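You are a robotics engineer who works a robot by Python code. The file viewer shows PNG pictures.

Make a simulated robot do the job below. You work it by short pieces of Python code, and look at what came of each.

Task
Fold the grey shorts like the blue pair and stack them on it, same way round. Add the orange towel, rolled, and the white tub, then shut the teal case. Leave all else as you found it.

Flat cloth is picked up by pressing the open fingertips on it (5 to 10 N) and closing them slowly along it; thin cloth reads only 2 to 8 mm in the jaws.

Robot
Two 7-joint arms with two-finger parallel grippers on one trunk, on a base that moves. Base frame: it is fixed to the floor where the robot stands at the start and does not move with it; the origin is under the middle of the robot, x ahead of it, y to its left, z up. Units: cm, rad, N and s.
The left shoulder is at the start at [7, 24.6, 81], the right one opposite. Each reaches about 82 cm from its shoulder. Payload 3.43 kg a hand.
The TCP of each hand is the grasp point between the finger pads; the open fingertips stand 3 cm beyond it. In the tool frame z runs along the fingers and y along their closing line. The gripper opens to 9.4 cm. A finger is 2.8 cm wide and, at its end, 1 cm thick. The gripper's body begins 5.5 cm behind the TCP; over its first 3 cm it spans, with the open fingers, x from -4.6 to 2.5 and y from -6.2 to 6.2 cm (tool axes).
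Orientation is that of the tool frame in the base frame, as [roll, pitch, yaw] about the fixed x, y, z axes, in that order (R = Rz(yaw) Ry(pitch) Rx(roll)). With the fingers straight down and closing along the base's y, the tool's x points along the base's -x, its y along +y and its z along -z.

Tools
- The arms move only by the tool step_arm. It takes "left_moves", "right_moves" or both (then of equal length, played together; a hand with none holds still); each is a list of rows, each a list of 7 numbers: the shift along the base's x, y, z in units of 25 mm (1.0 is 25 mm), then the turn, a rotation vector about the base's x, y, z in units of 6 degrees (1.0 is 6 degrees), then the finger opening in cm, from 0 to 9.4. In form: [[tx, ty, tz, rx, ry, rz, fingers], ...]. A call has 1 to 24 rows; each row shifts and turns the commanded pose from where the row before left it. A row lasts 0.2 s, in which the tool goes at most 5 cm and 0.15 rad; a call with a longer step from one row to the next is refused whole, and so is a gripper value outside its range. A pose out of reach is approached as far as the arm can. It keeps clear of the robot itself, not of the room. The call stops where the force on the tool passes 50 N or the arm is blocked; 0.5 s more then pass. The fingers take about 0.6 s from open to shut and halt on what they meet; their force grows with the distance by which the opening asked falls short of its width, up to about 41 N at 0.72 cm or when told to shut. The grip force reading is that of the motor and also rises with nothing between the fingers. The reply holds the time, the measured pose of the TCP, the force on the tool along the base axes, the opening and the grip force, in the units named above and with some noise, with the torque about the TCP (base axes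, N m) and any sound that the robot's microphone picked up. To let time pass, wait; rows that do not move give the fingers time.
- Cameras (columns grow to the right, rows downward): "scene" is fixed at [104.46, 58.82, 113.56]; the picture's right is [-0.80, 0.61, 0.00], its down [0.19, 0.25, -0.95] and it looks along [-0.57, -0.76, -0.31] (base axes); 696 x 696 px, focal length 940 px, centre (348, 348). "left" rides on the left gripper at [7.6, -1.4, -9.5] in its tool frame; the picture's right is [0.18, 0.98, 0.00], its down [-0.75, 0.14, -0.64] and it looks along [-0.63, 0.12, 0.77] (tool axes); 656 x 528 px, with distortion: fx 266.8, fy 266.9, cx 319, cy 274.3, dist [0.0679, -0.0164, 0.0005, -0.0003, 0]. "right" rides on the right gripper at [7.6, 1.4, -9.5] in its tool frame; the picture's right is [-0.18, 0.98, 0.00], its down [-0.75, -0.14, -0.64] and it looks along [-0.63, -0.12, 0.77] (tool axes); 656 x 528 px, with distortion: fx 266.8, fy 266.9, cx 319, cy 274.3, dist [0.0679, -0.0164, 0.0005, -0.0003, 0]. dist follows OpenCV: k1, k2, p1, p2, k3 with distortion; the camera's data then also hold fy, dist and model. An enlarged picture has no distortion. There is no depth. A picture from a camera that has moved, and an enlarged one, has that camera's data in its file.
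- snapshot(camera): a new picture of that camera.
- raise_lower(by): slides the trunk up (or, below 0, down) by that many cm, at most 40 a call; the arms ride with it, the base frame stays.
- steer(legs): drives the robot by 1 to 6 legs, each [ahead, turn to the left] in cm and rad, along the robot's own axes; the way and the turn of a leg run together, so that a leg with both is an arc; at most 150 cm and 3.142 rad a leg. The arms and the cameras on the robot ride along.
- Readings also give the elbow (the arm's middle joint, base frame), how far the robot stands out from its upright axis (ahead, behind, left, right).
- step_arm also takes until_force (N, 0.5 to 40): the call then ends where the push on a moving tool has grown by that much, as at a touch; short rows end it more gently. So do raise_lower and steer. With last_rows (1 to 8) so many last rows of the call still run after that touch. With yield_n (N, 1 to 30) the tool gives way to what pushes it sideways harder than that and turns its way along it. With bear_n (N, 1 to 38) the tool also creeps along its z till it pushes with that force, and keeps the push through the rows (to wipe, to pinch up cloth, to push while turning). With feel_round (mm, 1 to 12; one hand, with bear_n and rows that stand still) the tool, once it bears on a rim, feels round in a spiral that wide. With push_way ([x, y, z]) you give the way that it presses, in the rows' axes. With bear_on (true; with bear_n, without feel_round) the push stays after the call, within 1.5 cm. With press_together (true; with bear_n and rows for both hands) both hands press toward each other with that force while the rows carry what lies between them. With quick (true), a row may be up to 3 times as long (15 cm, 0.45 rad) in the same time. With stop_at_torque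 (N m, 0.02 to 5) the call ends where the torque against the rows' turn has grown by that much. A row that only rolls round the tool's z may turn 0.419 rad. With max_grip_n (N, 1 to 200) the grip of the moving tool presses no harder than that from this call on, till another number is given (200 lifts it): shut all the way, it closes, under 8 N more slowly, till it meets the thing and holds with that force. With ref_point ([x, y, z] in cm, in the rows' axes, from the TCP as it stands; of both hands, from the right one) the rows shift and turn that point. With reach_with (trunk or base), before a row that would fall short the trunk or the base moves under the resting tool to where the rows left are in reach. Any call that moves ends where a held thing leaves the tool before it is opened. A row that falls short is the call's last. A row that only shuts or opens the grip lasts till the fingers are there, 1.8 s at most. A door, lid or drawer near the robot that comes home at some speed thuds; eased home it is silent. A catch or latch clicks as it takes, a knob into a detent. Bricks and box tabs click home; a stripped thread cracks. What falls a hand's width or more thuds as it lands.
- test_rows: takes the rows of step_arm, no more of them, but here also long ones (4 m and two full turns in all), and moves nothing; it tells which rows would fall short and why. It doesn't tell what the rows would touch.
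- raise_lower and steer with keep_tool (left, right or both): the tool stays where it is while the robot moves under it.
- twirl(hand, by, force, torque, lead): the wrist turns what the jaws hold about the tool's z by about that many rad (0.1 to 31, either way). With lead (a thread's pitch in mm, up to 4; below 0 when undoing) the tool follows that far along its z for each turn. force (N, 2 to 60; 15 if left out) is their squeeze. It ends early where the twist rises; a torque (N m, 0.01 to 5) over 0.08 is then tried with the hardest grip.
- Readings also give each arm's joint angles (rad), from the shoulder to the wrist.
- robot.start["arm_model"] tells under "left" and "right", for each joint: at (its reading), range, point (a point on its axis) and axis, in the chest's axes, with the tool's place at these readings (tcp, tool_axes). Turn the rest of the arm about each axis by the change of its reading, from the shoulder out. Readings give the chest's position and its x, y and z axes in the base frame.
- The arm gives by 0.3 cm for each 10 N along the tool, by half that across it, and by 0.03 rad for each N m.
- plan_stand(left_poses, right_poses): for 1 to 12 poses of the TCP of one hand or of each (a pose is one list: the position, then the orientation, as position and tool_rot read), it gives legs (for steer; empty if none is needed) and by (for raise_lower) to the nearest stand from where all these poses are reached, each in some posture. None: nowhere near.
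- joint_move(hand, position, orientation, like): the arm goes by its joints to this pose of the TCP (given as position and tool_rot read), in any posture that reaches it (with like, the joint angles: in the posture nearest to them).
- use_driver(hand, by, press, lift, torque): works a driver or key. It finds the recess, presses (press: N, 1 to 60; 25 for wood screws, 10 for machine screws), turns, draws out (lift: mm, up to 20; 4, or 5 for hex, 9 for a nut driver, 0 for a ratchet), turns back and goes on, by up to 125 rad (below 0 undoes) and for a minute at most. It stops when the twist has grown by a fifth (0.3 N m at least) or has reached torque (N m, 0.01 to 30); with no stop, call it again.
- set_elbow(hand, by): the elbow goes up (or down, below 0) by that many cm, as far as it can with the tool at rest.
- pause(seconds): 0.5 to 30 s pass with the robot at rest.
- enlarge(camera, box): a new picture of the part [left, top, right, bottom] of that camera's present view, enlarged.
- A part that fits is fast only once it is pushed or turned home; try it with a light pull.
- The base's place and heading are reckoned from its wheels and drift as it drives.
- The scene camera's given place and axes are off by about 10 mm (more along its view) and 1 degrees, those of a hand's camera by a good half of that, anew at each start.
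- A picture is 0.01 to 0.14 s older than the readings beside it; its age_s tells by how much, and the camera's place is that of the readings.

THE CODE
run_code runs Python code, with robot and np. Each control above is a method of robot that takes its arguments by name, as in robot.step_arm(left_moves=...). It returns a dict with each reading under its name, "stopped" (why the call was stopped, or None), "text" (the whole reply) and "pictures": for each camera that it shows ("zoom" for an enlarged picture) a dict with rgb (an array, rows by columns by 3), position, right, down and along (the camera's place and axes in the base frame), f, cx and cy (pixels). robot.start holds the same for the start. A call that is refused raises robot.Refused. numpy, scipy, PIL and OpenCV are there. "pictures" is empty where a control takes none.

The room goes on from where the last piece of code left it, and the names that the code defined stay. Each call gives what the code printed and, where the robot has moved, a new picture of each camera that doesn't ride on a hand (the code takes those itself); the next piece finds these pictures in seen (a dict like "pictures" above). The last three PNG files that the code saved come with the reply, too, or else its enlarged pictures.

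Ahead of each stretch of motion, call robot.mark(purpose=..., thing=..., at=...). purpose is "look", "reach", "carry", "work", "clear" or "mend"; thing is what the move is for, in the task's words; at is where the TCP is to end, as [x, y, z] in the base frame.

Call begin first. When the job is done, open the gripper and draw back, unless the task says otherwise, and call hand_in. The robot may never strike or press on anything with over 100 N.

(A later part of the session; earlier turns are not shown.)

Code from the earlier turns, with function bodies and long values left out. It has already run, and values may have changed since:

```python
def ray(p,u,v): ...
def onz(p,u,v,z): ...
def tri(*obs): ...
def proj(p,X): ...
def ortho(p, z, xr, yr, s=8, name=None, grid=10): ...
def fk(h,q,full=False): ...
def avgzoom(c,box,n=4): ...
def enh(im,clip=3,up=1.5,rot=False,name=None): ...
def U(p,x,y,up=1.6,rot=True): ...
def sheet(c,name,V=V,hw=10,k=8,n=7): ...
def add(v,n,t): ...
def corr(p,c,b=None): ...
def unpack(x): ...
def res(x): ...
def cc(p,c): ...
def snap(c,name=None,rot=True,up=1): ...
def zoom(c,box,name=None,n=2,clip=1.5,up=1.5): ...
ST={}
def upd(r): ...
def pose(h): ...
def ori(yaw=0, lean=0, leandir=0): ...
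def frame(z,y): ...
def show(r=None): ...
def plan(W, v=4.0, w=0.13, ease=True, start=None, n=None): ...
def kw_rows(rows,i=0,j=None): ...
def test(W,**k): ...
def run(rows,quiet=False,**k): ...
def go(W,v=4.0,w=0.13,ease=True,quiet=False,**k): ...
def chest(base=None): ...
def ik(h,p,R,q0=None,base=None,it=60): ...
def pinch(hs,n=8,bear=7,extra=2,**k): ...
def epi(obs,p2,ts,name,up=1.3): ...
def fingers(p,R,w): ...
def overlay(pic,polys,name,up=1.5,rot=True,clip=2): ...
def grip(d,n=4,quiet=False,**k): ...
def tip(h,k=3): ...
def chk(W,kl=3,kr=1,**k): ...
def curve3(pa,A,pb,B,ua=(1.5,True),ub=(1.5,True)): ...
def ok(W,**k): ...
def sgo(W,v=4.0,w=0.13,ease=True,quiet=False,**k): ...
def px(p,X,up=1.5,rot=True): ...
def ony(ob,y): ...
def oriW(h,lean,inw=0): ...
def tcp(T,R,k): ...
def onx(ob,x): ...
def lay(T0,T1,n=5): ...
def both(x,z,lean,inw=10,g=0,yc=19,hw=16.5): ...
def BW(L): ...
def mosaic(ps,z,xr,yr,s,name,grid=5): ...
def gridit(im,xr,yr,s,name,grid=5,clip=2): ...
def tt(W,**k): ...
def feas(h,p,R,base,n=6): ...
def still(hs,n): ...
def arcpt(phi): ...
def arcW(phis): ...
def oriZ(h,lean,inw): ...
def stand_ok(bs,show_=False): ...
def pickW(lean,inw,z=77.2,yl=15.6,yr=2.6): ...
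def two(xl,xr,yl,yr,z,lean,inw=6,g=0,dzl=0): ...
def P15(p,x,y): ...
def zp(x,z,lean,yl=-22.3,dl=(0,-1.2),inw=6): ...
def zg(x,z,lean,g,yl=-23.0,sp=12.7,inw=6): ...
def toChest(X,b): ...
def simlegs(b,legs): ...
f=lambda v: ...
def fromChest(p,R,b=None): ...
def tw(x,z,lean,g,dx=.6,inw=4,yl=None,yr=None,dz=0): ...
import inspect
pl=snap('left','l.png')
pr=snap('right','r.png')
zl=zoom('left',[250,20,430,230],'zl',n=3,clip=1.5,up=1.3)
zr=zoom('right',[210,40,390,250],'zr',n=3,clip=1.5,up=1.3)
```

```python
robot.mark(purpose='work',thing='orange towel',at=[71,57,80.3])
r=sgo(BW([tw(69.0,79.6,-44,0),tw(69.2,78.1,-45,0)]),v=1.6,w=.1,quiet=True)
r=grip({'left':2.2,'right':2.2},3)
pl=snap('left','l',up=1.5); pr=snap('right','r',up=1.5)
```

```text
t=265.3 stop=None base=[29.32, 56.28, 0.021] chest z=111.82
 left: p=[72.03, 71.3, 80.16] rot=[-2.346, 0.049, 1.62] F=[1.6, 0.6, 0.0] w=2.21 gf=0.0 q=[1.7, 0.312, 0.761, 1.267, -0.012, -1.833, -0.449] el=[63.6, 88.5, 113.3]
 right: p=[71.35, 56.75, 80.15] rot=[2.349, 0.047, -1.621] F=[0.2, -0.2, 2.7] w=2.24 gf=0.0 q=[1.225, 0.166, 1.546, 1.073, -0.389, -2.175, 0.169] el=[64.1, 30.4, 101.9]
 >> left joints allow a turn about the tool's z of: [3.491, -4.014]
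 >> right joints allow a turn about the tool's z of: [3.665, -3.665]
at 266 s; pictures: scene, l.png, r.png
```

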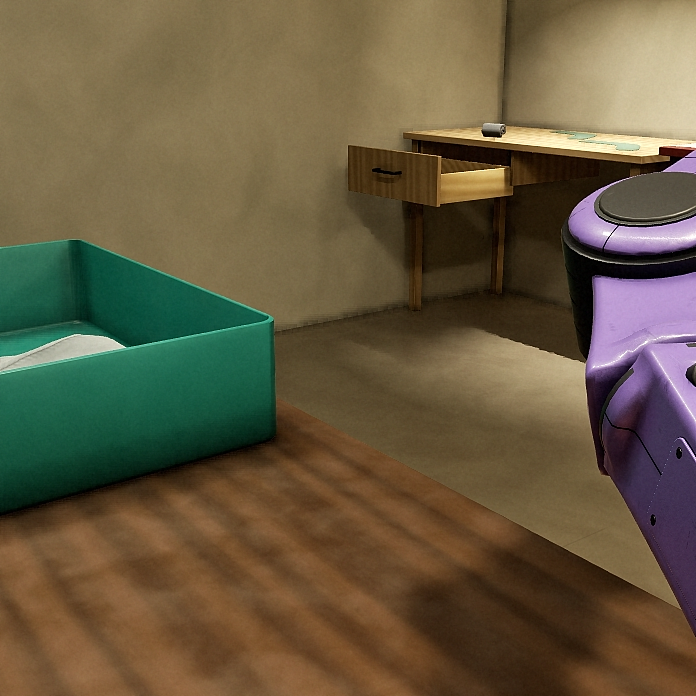

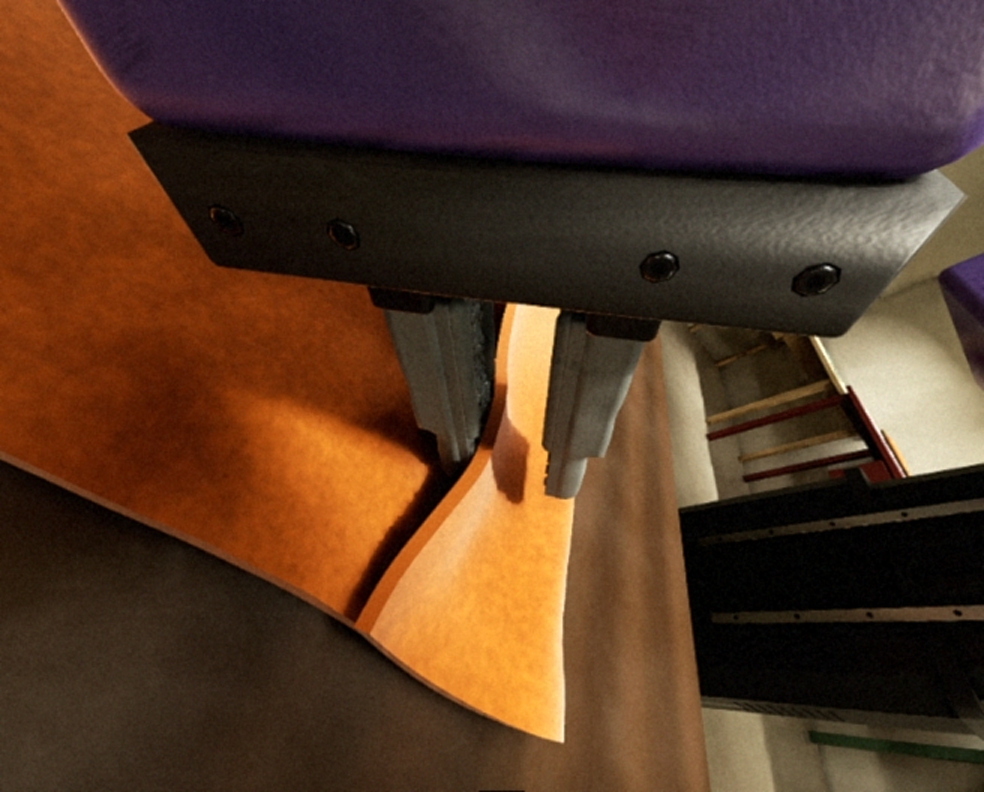

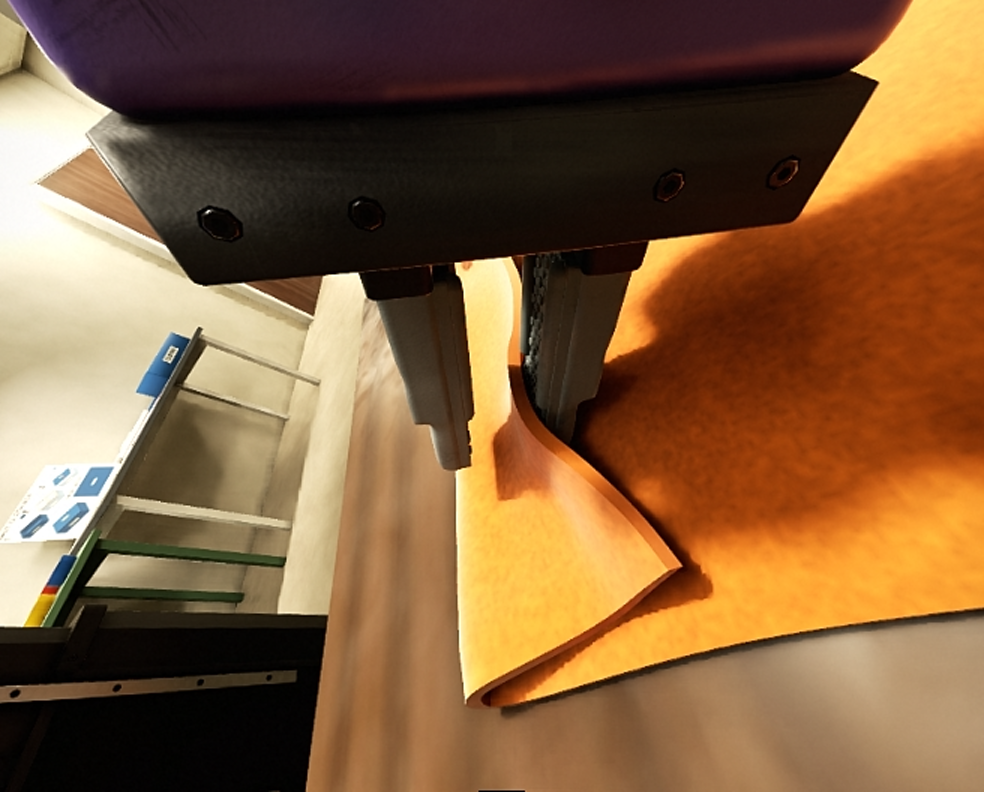

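```python
robot.mark(purpose='reach',thing='orange towel',at=[68,57,84.5])
r=sgo(BW([tw(71.6,78.7,-43,2.2),tw(72.3,80.6,-30,4.5),tw(68.3,81.5,0,9.0)]),v=2.2,w=.12)
pl=snap('left','l',up=1.5); pr=snap('right','r',up=1.5)
```

```text
t=267.9 stop=None base=[29.32, 56.28, 0.021] chest z=111.84
 left: p=[68.91, 71.14, 84.49] rot=[3.138, 0.068, 1.573] F=[-0.8, -0.3, 0.9] w=9.01 gf=0.0 q=[2.215, 0.552, 0.623, 2.143, -1.061, -0.904, -0.145] el=[57.1, 95.1, 125.3]
 right: p=[68.3, 56.85, 84.56] rot=[-3.14, 0.072, -1.576] F=[-0.3, -0.3, 0.2] w=9.04 gf=0.1 q=[1.333, 0.452, 1.555, 1.939, -1.265, -1.766, 0.497] el=[63.5, 22.3, 105.4]
 >> left joints allow a turn about the tool's z of: [2.967, -4.538]
 >> right joints allow a turn about the tool's z of: [2.618, -3.665]
at 268 s; pictures: scene, l.png, r.png
```

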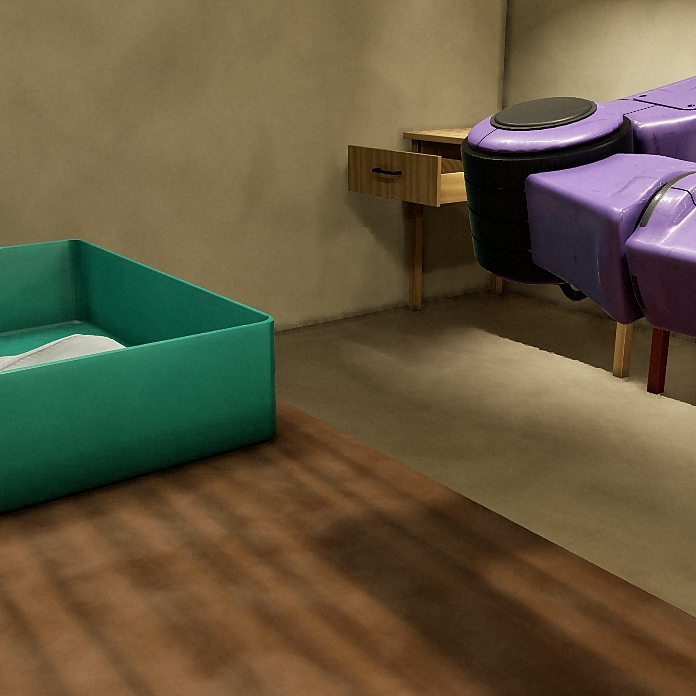

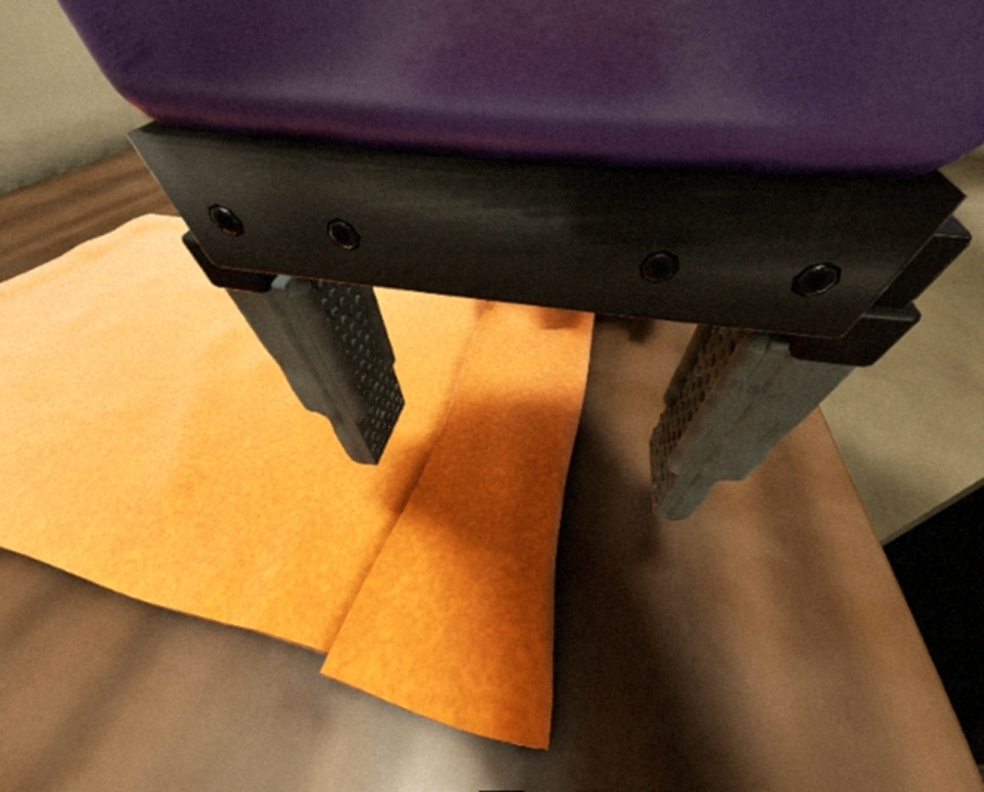

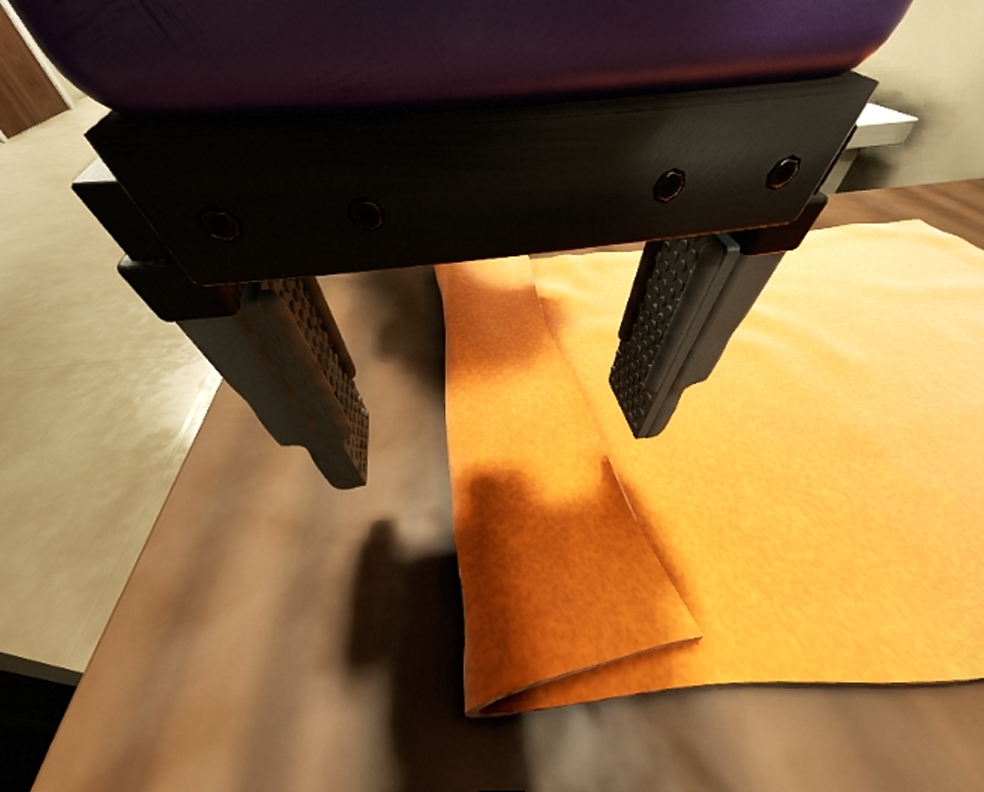

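```python
mosaic([pl],76.9,(55,90),(45,83),22,'ml',grid=2)
mosaic([pr],76.9,(55,90),(45,83),22,'mr',grid=2)
for (x,y) in [(548,748),(555,560),(575,440),(592,320)]: print('Lloop',onz(*U(pl,x,y,1.5,True),76.7).round(1))
for (x,y) in [(321,671),(395,525),(450,405),(485,320)]: print('Ledge',onz(*U(pl,x,y,1.5,True),76.8).round(1))
for (x,y) in [(465,712),(458,560),(447,420),(440,290)]: print('Rloop',onz(*U(pr,x,y,1.5,True),76.7).round(1))
for (x,y) in [(702,637),(635,515),(580,390),(537,290)]: print('Redge',onz(*U(pr,x,y,1.5,True),76.8).round(1))
```

```text
Lloop [66.5 77.8 76.7]
Lloop [66.8 72.5 76.7]
Lloop [66.4 66.6 76.7]
Lloop [66.  56.6 76.7]
Ledge [73.9 77.4 76.8]
Ledge [73.5 72.4 76.8]
Ledge [73.1 65.7 76.8]
Ledge [72.9 58.1 76.8]
Rloop [65.9 50.1 76.7]
Rloop [66.1 54.5 76.7]
Rloop [66.3 61.5 76.7]
Rloop [67.  73.4 76.7]
Redge [74.  50.5 76.8]
Redge [73.6 54.9 76.8]
Redge [73.6 62.1 76.8]
Redge [73.7 71.9 76.8]
at 268 s; pictures: ml.png, mr.png
```

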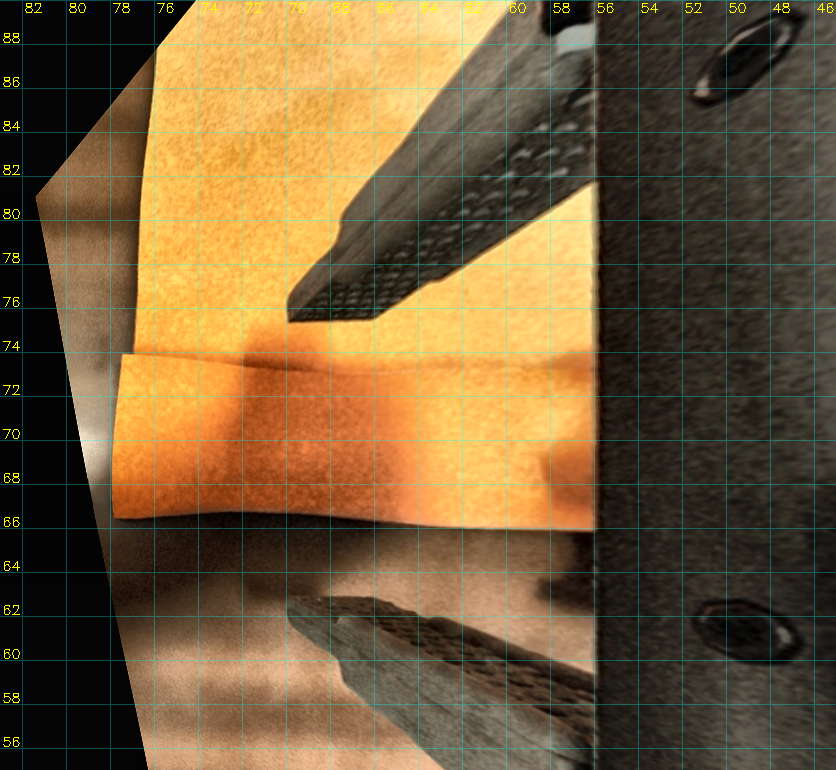

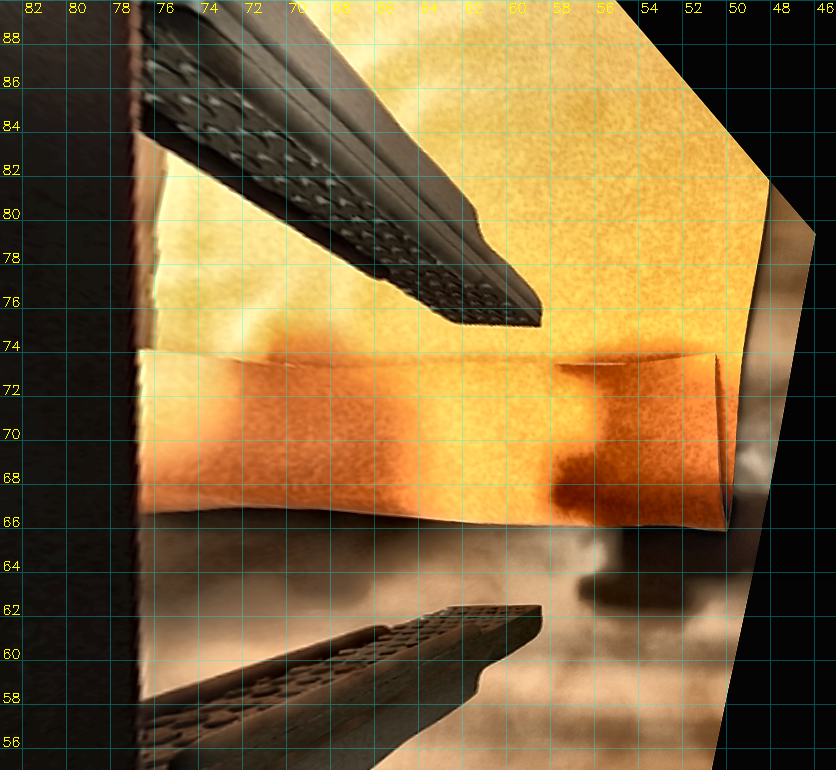

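```python
robot.mark(purpose='reach',thing='orange towel',at=[69.9,57,79.4])
r=sgo(BW([tw(69.9,78.6,0,9.4,dx=.5),tw(69.9,76.85,0,9.4,dx=.5)]),v=2.2,w=.12,quiet=True)
print(tip('left').round(2),tip('right').round(2),ST['left_ft_force'],ST['right_ft_force'])
r=run(still(['left','right'],6),bear_n=3.5)
print(tip('left').round(2),tip('right').round(2))
pl=snap('left','l',up=1.5); pr=snap('right','r',up=1.5)
```

```text
[70.34 71.07 76.89] [69.88 56.98 76.79] [-0.5, -1.2, 1.2] [-0.8, -0.4, 0.1]
t=270.9 stop=None base=[29.32, 56.28, 0.021] chest z=111.93
 left: p=[70.31, 71.26, 79.6] rot=[3.138, 0.066, 1.572] F=[-0.5, -1.1, 1.1] w=9.31 gf=0.0 q=[2.063, 0.501, 0.609, 2.032, -1.169, -0.826, -0.148] el=[59.5, 93.9, 122.2]
 right: p=[69.91, 56.81, 79.39] rot=[-3.14, 0.063, -1.567] F=[-0.6, -0.2, 3.5] w=9.34 gf=0.0 q=[1.237, 0.424, 1.522, 1.82, -1.395, -1.686, 0.382] el=[63.0, 23.1, 102.81]
 >> left joints allow a turn about the tool's z of: [2.967, -4.712]
 >> right joints allow a turn about the tool's z of: [2.618, -3.316]
[70.32 71.06 76.61] [69.91 57.   76.4 ]
at 271 s; pictures: scene, l.png, r.png
```

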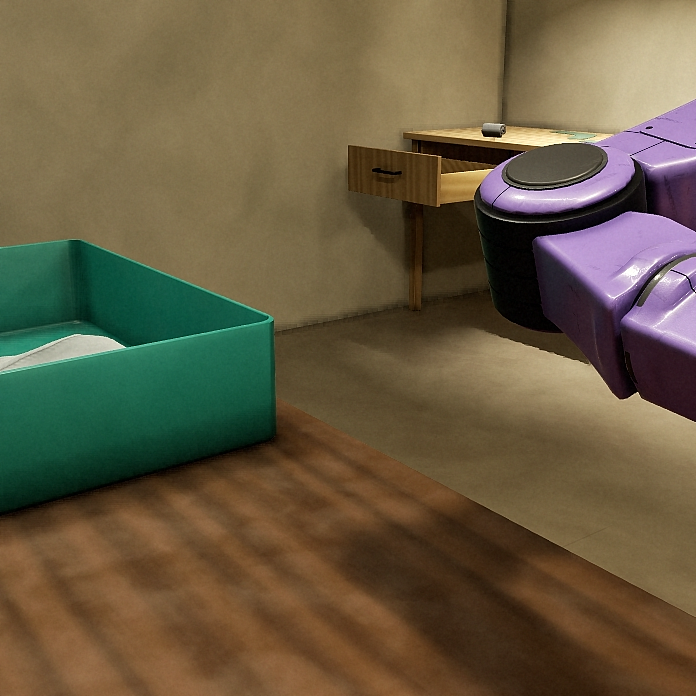

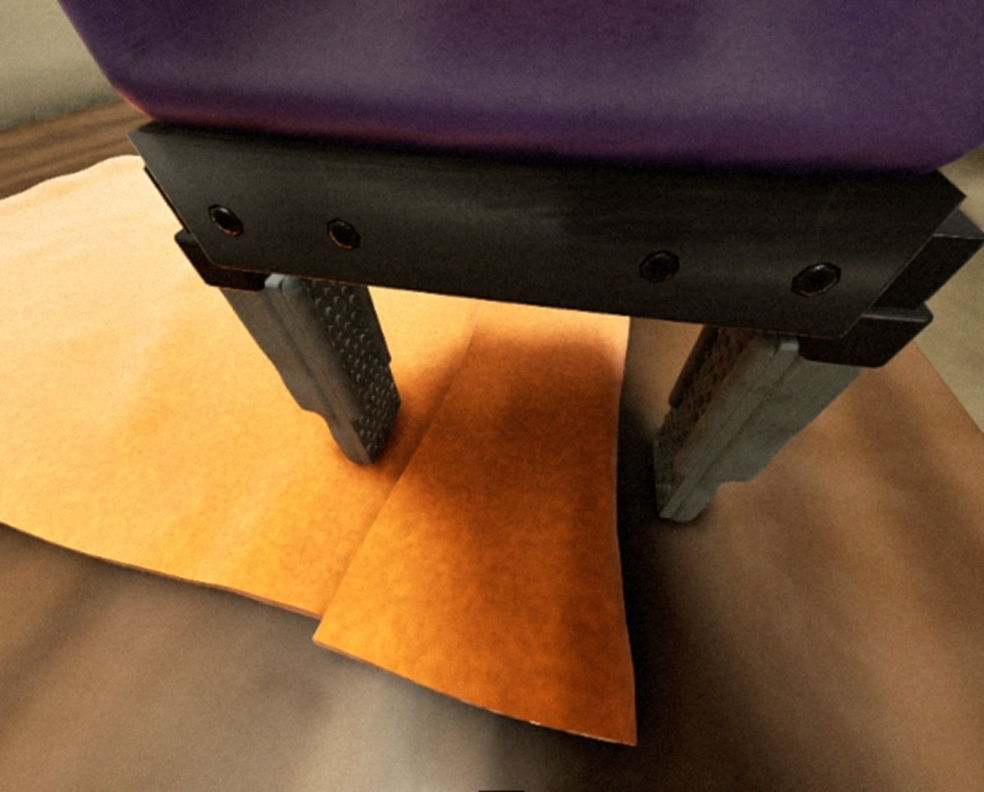

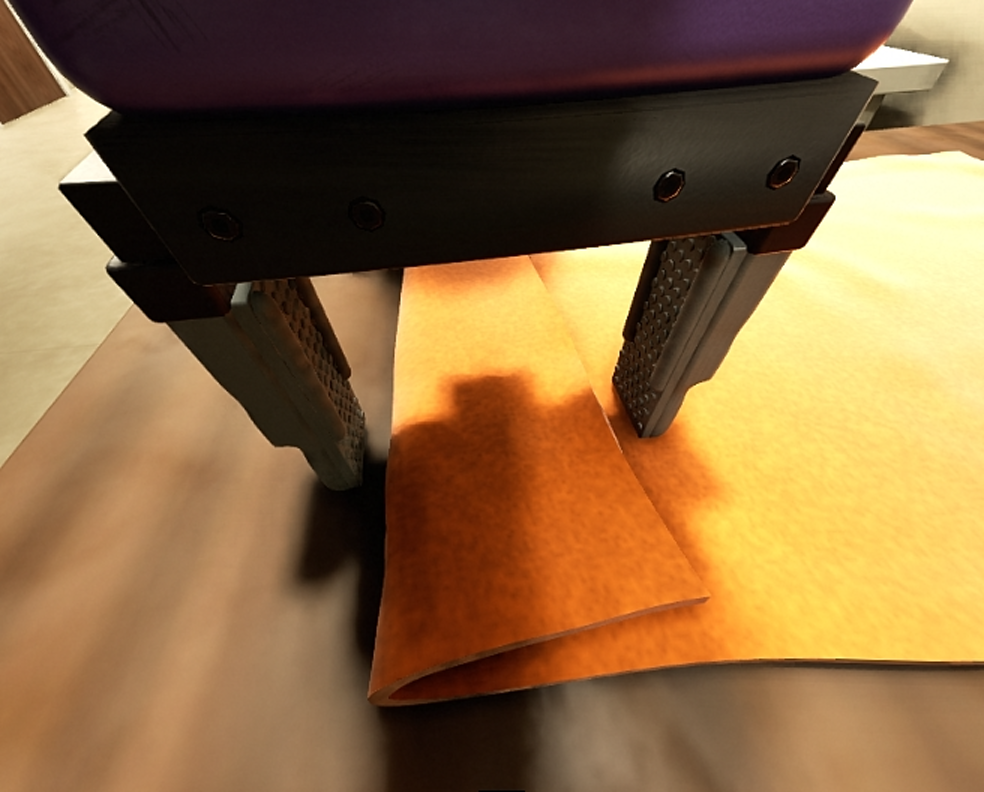

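```python
robot.mark(purpose='work',thing='orange towel',at=[67.6,57,79.6])
r=sgo(BW([tw(69.85,76.6,0,9.0,dx=.5,dz=-.03),tw(67.6,76.6,0,3.4,dx=.6,dz=-.03)]),v=.36,w=.12,ease=False)
print(tip('left').round(2),tip('right').round(2))
pl=snap('left','l',up=1.5); pr=snap('right','r',up=1.5)
```

```text
t=273.2 stop=None base=[29.32, 56.28, 0.021] chest z=111.92
 left: p=[68.24, 71.15, 79.49] rot=[-3.138, 0.072, 1.567] F=[0.9, -1.1, 0.9] w=3.27 gf=0.2 q=[2.089, 0.499, 0.583, 2.101, -1.22, -0.791, -0.098] el=[59.3, 93.9, 122.8]
 right: p=[67.58, 56.77, 79.53] rot=[-3.14, 0.073, -1.571] F=[0.1, 0.0, 0.6] w=3.3 gf=0.7 q=[1.246, 0.445, 1.494, 1.906, -1.414, -1.67, 0.447] el=[62.9, 22.4, 103.0]
 >> left joints allow a turn about the tool's z of: [2.967, -4.712]
 >> right joints allow a turn about the tool's z of: [2.618, -3.491]
[68.23 70.93 76.5 ] [67.58 56.99 76.54]
at 273 s; pictures: scene, l.png, r.png
```

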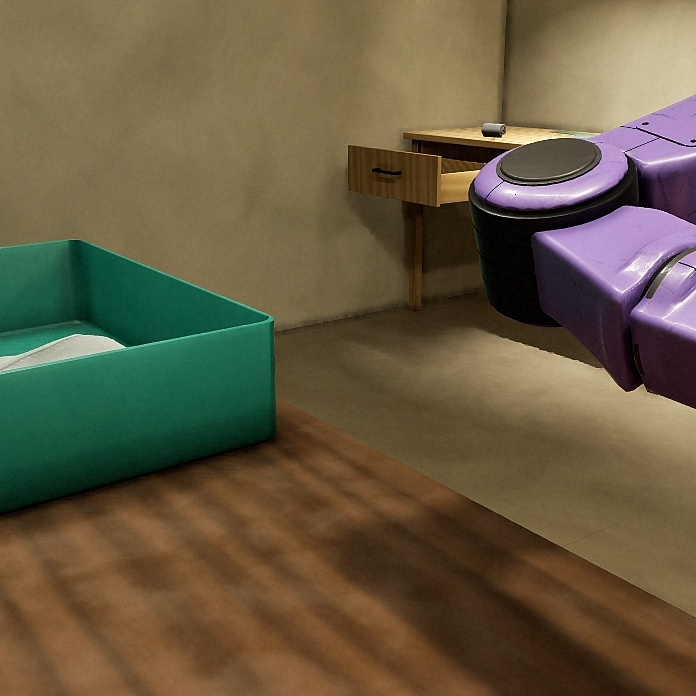

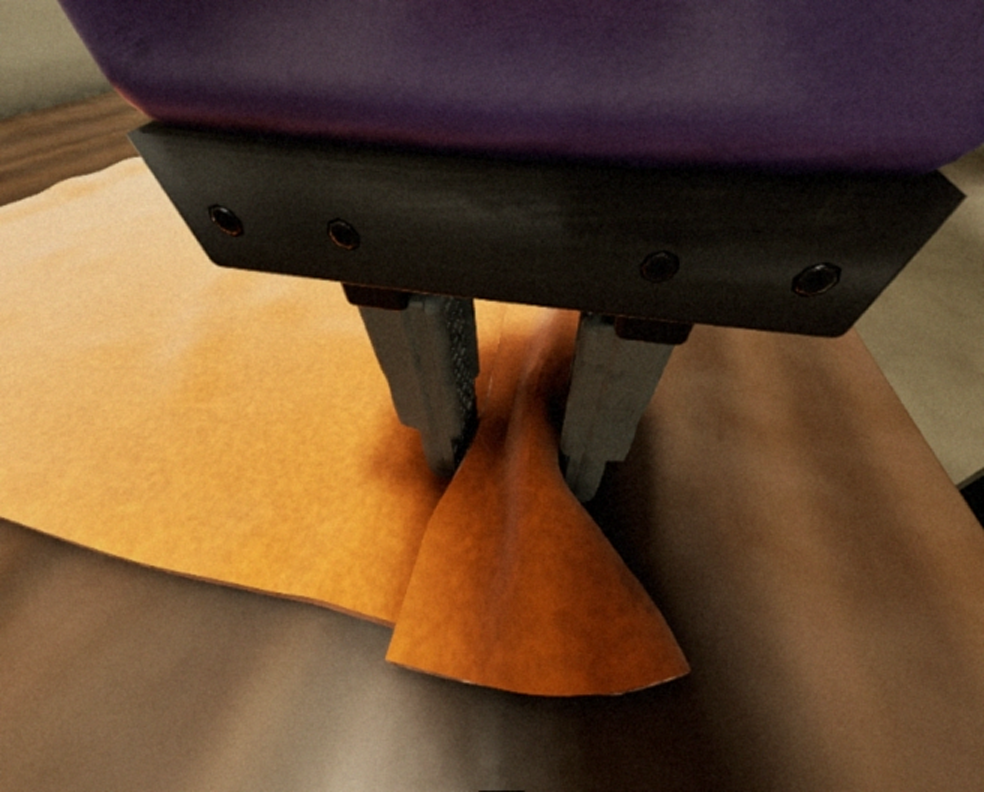

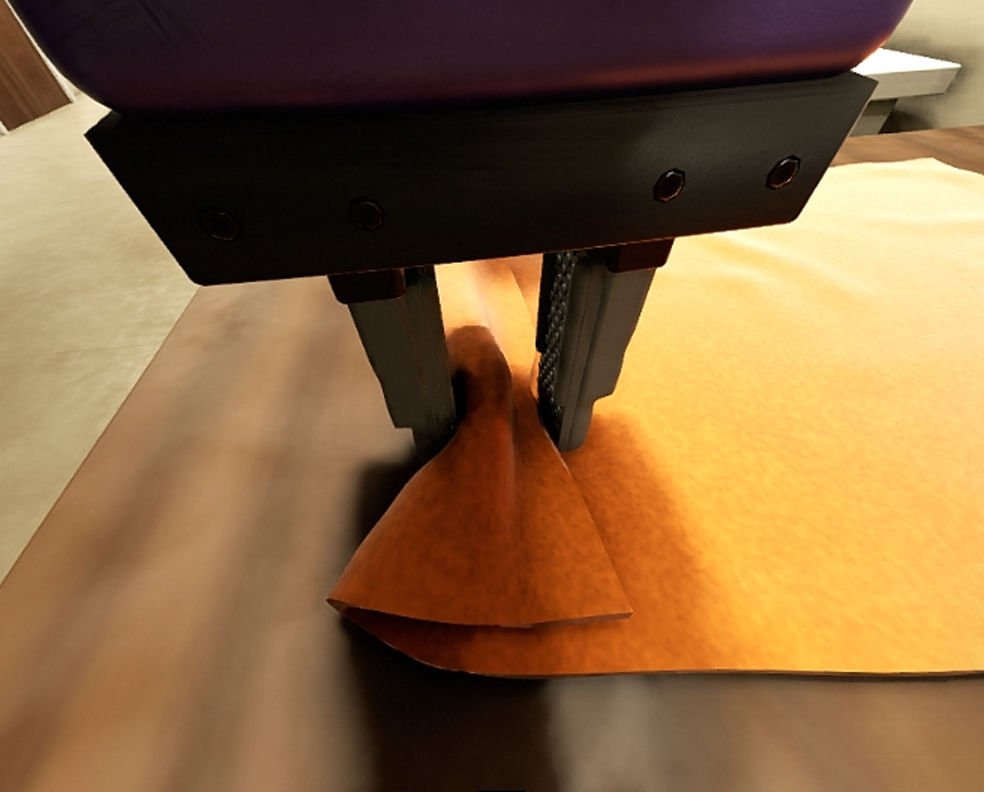

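```python
zl=zoom('left',[170,40,450,340],'zl',n=3,clip=2.0,up=1.5)
zr=zoom('right',[200,60,470,360],'zr',n=3,clip=2.0,up=1.5)
```

```text
at 273 s; pictures: zl.png, zr.png
```

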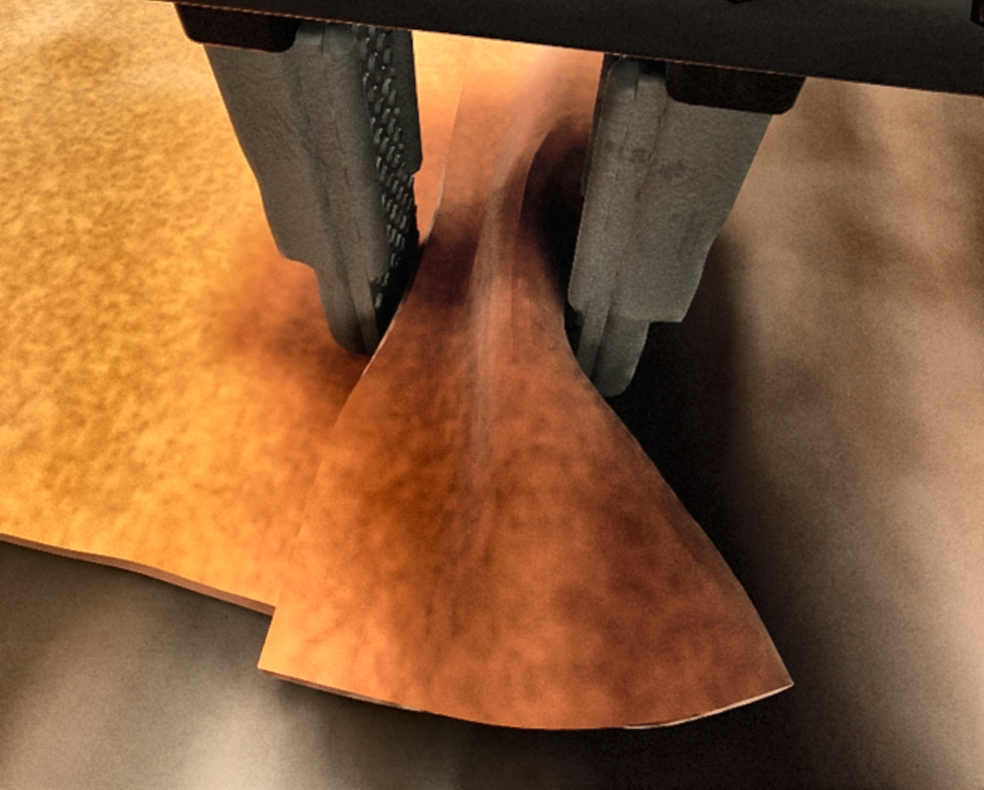

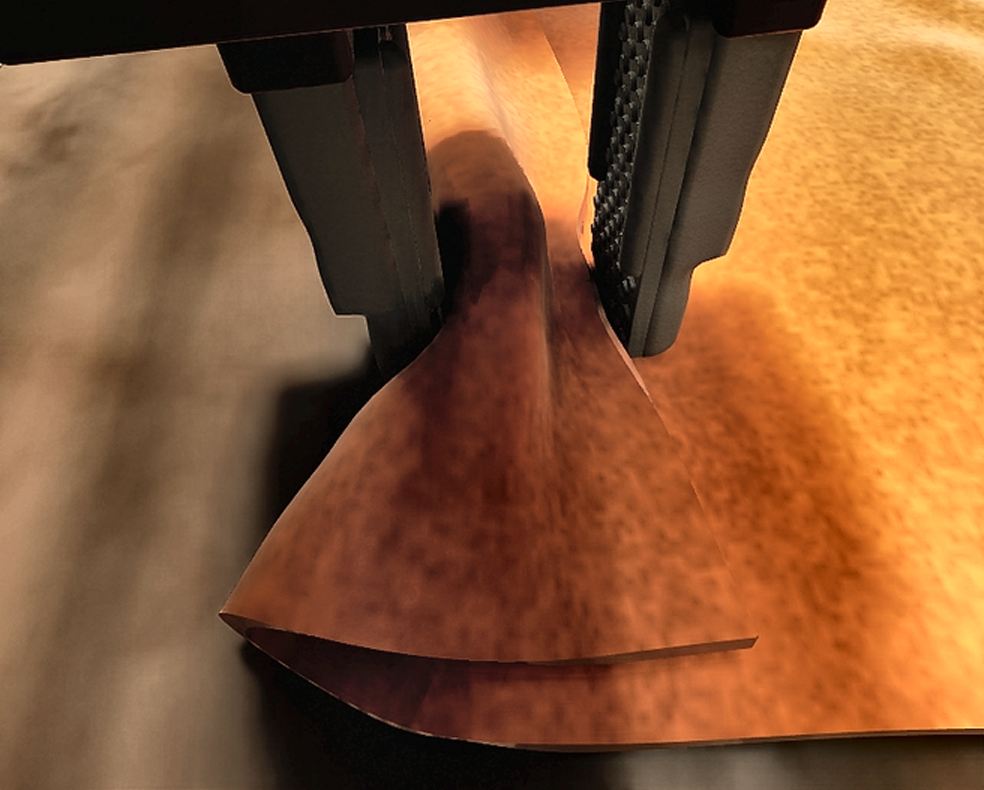

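```python
W=BW([tw(67.8,78.6,-22,0),tw(68.3,80.2,-48,0),tw(69.3,80.4,-68,0),tw(71.8,78.7,-64,0)])
print(tt(W))
```

```text
right hand would fall short: row 10, 11 (row 10: joint 6 at its end (1 is at the shoulder); short by 0.6 cm and 0.017 rad; the last pose is in reach with the trunk moved by -10.0 cm; with reach_with the robot looks for a place from which the rows are in reach)
at 273 s; pictures: scene
```

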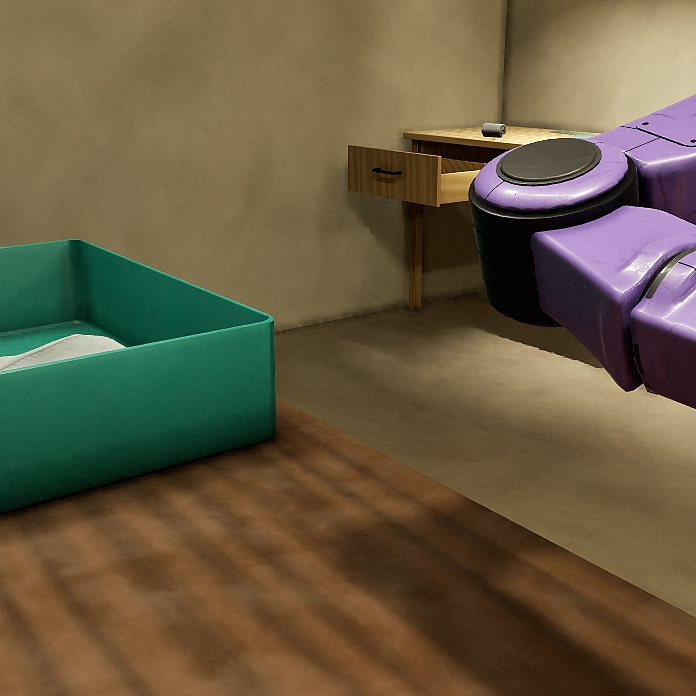

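```python
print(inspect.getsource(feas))
for b in [(29.3,56.3,.021,111.9),(35.5,56.4,.021,111.9),(35.5,56.4,.021,106)]:
    for (x,z,l) in [(67.6,76.6,0),(69.3,80.4,-55),(71.8,78.7,-55),(69.3,80.4,-68),(71.8,78.7,-64),(78,78.7,-55),(85,78.7,-45),(95,78.7,-20)]:
        a=tw(x,z,l,0)
        print(b,(x,z,l),feas('left',a[0][0],a[0][1],b),feas('right',a[1][0],a[1][1],b))
```

```text
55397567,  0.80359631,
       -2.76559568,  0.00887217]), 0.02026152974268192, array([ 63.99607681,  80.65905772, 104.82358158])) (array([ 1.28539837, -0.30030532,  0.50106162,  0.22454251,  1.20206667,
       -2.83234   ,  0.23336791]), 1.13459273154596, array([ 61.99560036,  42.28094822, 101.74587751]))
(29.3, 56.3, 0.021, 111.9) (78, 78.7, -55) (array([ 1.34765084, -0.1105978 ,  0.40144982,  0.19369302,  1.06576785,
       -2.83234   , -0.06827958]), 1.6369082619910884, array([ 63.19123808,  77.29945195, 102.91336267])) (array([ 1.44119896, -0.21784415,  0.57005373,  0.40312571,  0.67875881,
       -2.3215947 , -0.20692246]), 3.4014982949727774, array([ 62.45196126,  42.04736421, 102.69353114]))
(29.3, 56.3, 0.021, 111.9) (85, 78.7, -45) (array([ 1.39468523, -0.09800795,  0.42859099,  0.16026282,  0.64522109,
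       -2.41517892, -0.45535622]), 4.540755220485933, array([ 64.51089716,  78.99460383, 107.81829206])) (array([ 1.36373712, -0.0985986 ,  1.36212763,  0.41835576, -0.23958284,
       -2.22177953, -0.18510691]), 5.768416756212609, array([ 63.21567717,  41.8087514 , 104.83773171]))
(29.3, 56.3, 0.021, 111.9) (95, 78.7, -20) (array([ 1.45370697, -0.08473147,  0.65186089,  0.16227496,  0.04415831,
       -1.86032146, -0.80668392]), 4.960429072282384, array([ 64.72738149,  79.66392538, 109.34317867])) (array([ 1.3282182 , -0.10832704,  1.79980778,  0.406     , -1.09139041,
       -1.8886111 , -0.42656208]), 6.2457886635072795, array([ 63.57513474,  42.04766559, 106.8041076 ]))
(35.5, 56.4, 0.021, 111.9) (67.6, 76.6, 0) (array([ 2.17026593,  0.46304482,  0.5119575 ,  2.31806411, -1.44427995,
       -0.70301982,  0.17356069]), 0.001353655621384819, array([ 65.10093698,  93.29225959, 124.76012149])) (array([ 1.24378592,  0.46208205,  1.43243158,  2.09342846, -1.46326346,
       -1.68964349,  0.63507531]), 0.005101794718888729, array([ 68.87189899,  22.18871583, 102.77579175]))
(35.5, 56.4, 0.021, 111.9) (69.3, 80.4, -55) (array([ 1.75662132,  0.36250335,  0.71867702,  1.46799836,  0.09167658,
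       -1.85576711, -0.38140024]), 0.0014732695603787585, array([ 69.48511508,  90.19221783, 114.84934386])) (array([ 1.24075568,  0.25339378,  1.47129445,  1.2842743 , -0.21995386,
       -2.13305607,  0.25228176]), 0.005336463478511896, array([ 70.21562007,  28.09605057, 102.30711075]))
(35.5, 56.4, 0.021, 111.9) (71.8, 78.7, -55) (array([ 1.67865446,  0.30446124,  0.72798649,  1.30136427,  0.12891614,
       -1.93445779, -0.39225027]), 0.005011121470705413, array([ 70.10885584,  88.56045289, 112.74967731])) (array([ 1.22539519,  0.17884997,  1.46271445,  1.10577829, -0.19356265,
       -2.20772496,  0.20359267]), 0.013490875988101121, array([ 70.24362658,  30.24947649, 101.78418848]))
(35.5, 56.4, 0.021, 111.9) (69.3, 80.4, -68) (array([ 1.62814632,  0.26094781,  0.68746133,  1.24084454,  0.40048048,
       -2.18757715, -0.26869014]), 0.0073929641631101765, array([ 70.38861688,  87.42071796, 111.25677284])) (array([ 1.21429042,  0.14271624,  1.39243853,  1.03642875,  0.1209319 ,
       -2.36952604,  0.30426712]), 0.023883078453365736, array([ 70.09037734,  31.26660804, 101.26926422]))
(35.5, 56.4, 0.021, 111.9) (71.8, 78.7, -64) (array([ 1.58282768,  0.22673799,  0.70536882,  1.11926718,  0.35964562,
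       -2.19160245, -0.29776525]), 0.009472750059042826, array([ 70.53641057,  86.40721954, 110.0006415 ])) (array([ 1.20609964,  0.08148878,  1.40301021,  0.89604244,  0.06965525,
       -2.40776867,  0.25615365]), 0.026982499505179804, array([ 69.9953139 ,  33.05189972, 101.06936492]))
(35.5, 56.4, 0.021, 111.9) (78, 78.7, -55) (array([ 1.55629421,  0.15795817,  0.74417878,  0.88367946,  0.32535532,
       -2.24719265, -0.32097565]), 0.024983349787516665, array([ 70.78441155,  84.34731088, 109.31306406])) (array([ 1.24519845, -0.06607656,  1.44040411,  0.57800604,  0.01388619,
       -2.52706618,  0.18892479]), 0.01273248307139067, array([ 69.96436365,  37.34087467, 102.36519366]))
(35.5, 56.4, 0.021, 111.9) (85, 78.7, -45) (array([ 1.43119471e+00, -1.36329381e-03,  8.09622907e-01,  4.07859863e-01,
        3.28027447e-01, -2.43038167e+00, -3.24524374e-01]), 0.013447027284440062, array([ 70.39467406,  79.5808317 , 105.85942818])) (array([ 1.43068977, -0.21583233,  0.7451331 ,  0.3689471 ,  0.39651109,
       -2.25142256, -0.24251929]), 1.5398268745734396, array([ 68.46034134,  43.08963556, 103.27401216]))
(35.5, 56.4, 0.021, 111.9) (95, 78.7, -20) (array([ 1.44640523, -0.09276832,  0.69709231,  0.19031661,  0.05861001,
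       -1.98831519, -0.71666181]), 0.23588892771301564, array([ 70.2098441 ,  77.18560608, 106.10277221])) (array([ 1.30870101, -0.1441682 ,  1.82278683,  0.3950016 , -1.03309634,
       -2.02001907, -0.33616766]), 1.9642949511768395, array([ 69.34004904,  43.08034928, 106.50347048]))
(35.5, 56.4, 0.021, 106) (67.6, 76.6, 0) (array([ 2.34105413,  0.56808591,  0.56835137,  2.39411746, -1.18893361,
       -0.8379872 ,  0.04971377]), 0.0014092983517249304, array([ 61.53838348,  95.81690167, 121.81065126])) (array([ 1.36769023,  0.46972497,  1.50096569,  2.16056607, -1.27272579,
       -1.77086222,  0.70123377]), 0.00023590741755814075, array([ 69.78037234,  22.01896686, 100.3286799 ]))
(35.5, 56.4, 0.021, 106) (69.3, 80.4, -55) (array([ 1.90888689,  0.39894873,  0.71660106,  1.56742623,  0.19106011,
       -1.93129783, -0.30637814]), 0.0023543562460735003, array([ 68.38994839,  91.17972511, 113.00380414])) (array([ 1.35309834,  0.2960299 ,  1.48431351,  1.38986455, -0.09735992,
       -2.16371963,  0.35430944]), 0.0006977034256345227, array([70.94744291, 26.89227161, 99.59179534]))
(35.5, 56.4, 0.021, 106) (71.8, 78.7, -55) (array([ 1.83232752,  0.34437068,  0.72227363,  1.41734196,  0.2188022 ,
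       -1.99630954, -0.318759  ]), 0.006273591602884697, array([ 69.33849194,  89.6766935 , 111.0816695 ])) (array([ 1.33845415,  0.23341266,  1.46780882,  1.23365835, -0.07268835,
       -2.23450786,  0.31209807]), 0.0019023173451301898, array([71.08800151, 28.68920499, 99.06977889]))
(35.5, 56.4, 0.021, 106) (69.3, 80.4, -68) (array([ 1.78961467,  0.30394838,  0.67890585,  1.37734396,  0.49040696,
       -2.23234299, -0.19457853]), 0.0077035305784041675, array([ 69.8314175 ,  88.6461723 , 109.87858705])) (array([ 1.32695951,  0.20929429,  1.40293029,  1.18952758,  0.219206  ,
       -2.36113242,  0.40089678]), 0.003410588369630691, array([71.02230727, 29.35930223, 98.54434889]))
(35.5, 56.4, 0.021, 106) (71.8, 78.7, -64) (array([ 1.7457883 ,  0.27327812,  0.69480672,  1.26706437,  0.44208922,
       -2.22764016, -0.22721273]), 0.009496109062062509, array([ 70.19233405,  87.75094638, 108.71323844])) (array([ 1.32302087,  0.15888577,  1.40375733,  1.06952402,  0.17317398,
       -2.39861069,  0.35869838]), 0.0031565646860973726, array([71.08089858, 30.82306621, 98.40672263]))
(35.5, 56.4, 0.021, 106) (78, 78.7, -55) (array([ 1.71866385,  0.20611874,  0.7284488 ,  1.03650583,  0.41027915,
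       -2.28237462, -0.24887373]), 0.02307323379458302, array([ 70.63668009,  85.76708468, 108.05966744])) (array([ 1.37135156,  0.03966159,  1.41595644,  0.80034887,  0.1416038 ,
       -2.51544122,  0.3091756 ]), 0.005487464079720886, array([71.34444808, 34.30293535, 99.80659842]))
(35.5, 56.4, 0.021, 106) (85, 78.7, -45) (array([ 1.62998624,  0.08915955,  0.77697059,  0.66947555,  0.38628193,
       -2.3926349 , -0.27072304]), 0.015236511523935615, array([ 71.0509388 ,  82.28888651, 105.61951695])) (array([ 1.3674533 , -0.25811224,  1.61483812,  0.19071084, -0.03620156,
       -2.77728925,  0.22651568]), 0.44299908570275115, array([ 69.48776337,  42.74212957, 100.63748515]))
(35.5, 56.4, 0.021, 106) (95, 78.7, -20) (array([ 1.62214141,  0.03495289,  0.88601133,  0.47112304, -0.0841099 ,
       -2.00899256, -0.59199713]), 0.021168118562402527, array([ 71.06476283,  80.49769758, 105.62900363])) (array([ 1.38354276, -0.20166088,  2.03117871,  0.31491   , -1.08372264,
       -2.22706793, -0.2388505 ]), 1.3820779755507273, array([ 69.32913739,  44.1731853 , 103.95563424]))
at 273 s; pictures: none, as the robot has not moved
```

```python
robot.mark(purpose='work',thing='orange towel',at=[72,57,81.5])
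rows={h:np.array([[0,0,0,0,0,0,g] for g in [2.6,1.8,0,0]]) for h in ['left','right']}
r=run(rows)
r=sgo(BW([tw(67.8,78.4,-20,0),tw(68.0,79.6,-38,0)]),v=2,w=.12,quiet=True)
r=upd(robot.steer(legs=[[6.2,0]],keep_tool='both'));show(r)
print(tip('left').round(2),tip('right').round(2))
pl=snap('left','l',up=1.5); pr=snap('right','r',up=1.5)
```

```text
t=275.3 stop=None base=[29.32, 56.28, 0.021] chest z=111.92
 left: p=[68.19, 71.13, 79.56] rot=[-3.138, 0.07, 1.566] F=[0.7, -2.9, 1.3] w=1.12 gf=41.7 q=[2.091, 0.496, 0.583, 2.101, -1.216, -0.792, -0.098] el=[59.3, 93.8, 122.79]
 right: p=[67.53, 56.79, 79.54] rot=[3.14, 0.077, -1.574] F=[0.0, 0.2, 2.0] w=1.09 gf=37.5 q=[1.248, 0.447, 1.492, 1.906, -1.412, -1.663, 0.447] el=[62.9, 22.4, 103.0]
 >> left joints allow a turn about the tool's z of: [2.967, -4.712]
 >> right joints allow a turn about the tool's z of: [2.618, -3.491]
t=279.3 stop=None base=[35.02, 56.59, 0.028] chest z=111.88
 left: p=[70.27, 71.31, 81.85] rot=[-2.48, 0.059, 1.621] F=[1.8, -1.7, 0.0] w=0.99 gf=36.1 q=[1.897, 0.501, 0.726, 1.789, -0.309, -1.447, -0.403] el=[67.0, 93.9, 118.2]
 right: p=[69.72, 56.89, 81.87] rot=[2.48, 0.054, -1.611] F=[0.4, 0.5, 1.9] w=1.02 gf=34.1 q=[1.241, 0.372, 1.527, 1.606, -0.627, -1.894, 0.293] el=[69.5, 24.7, 102.7]
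[68.44 71.08 79.49] [67.88 57.09 79.51]
at 279 s; pictures: scene, l.png, r.png
```

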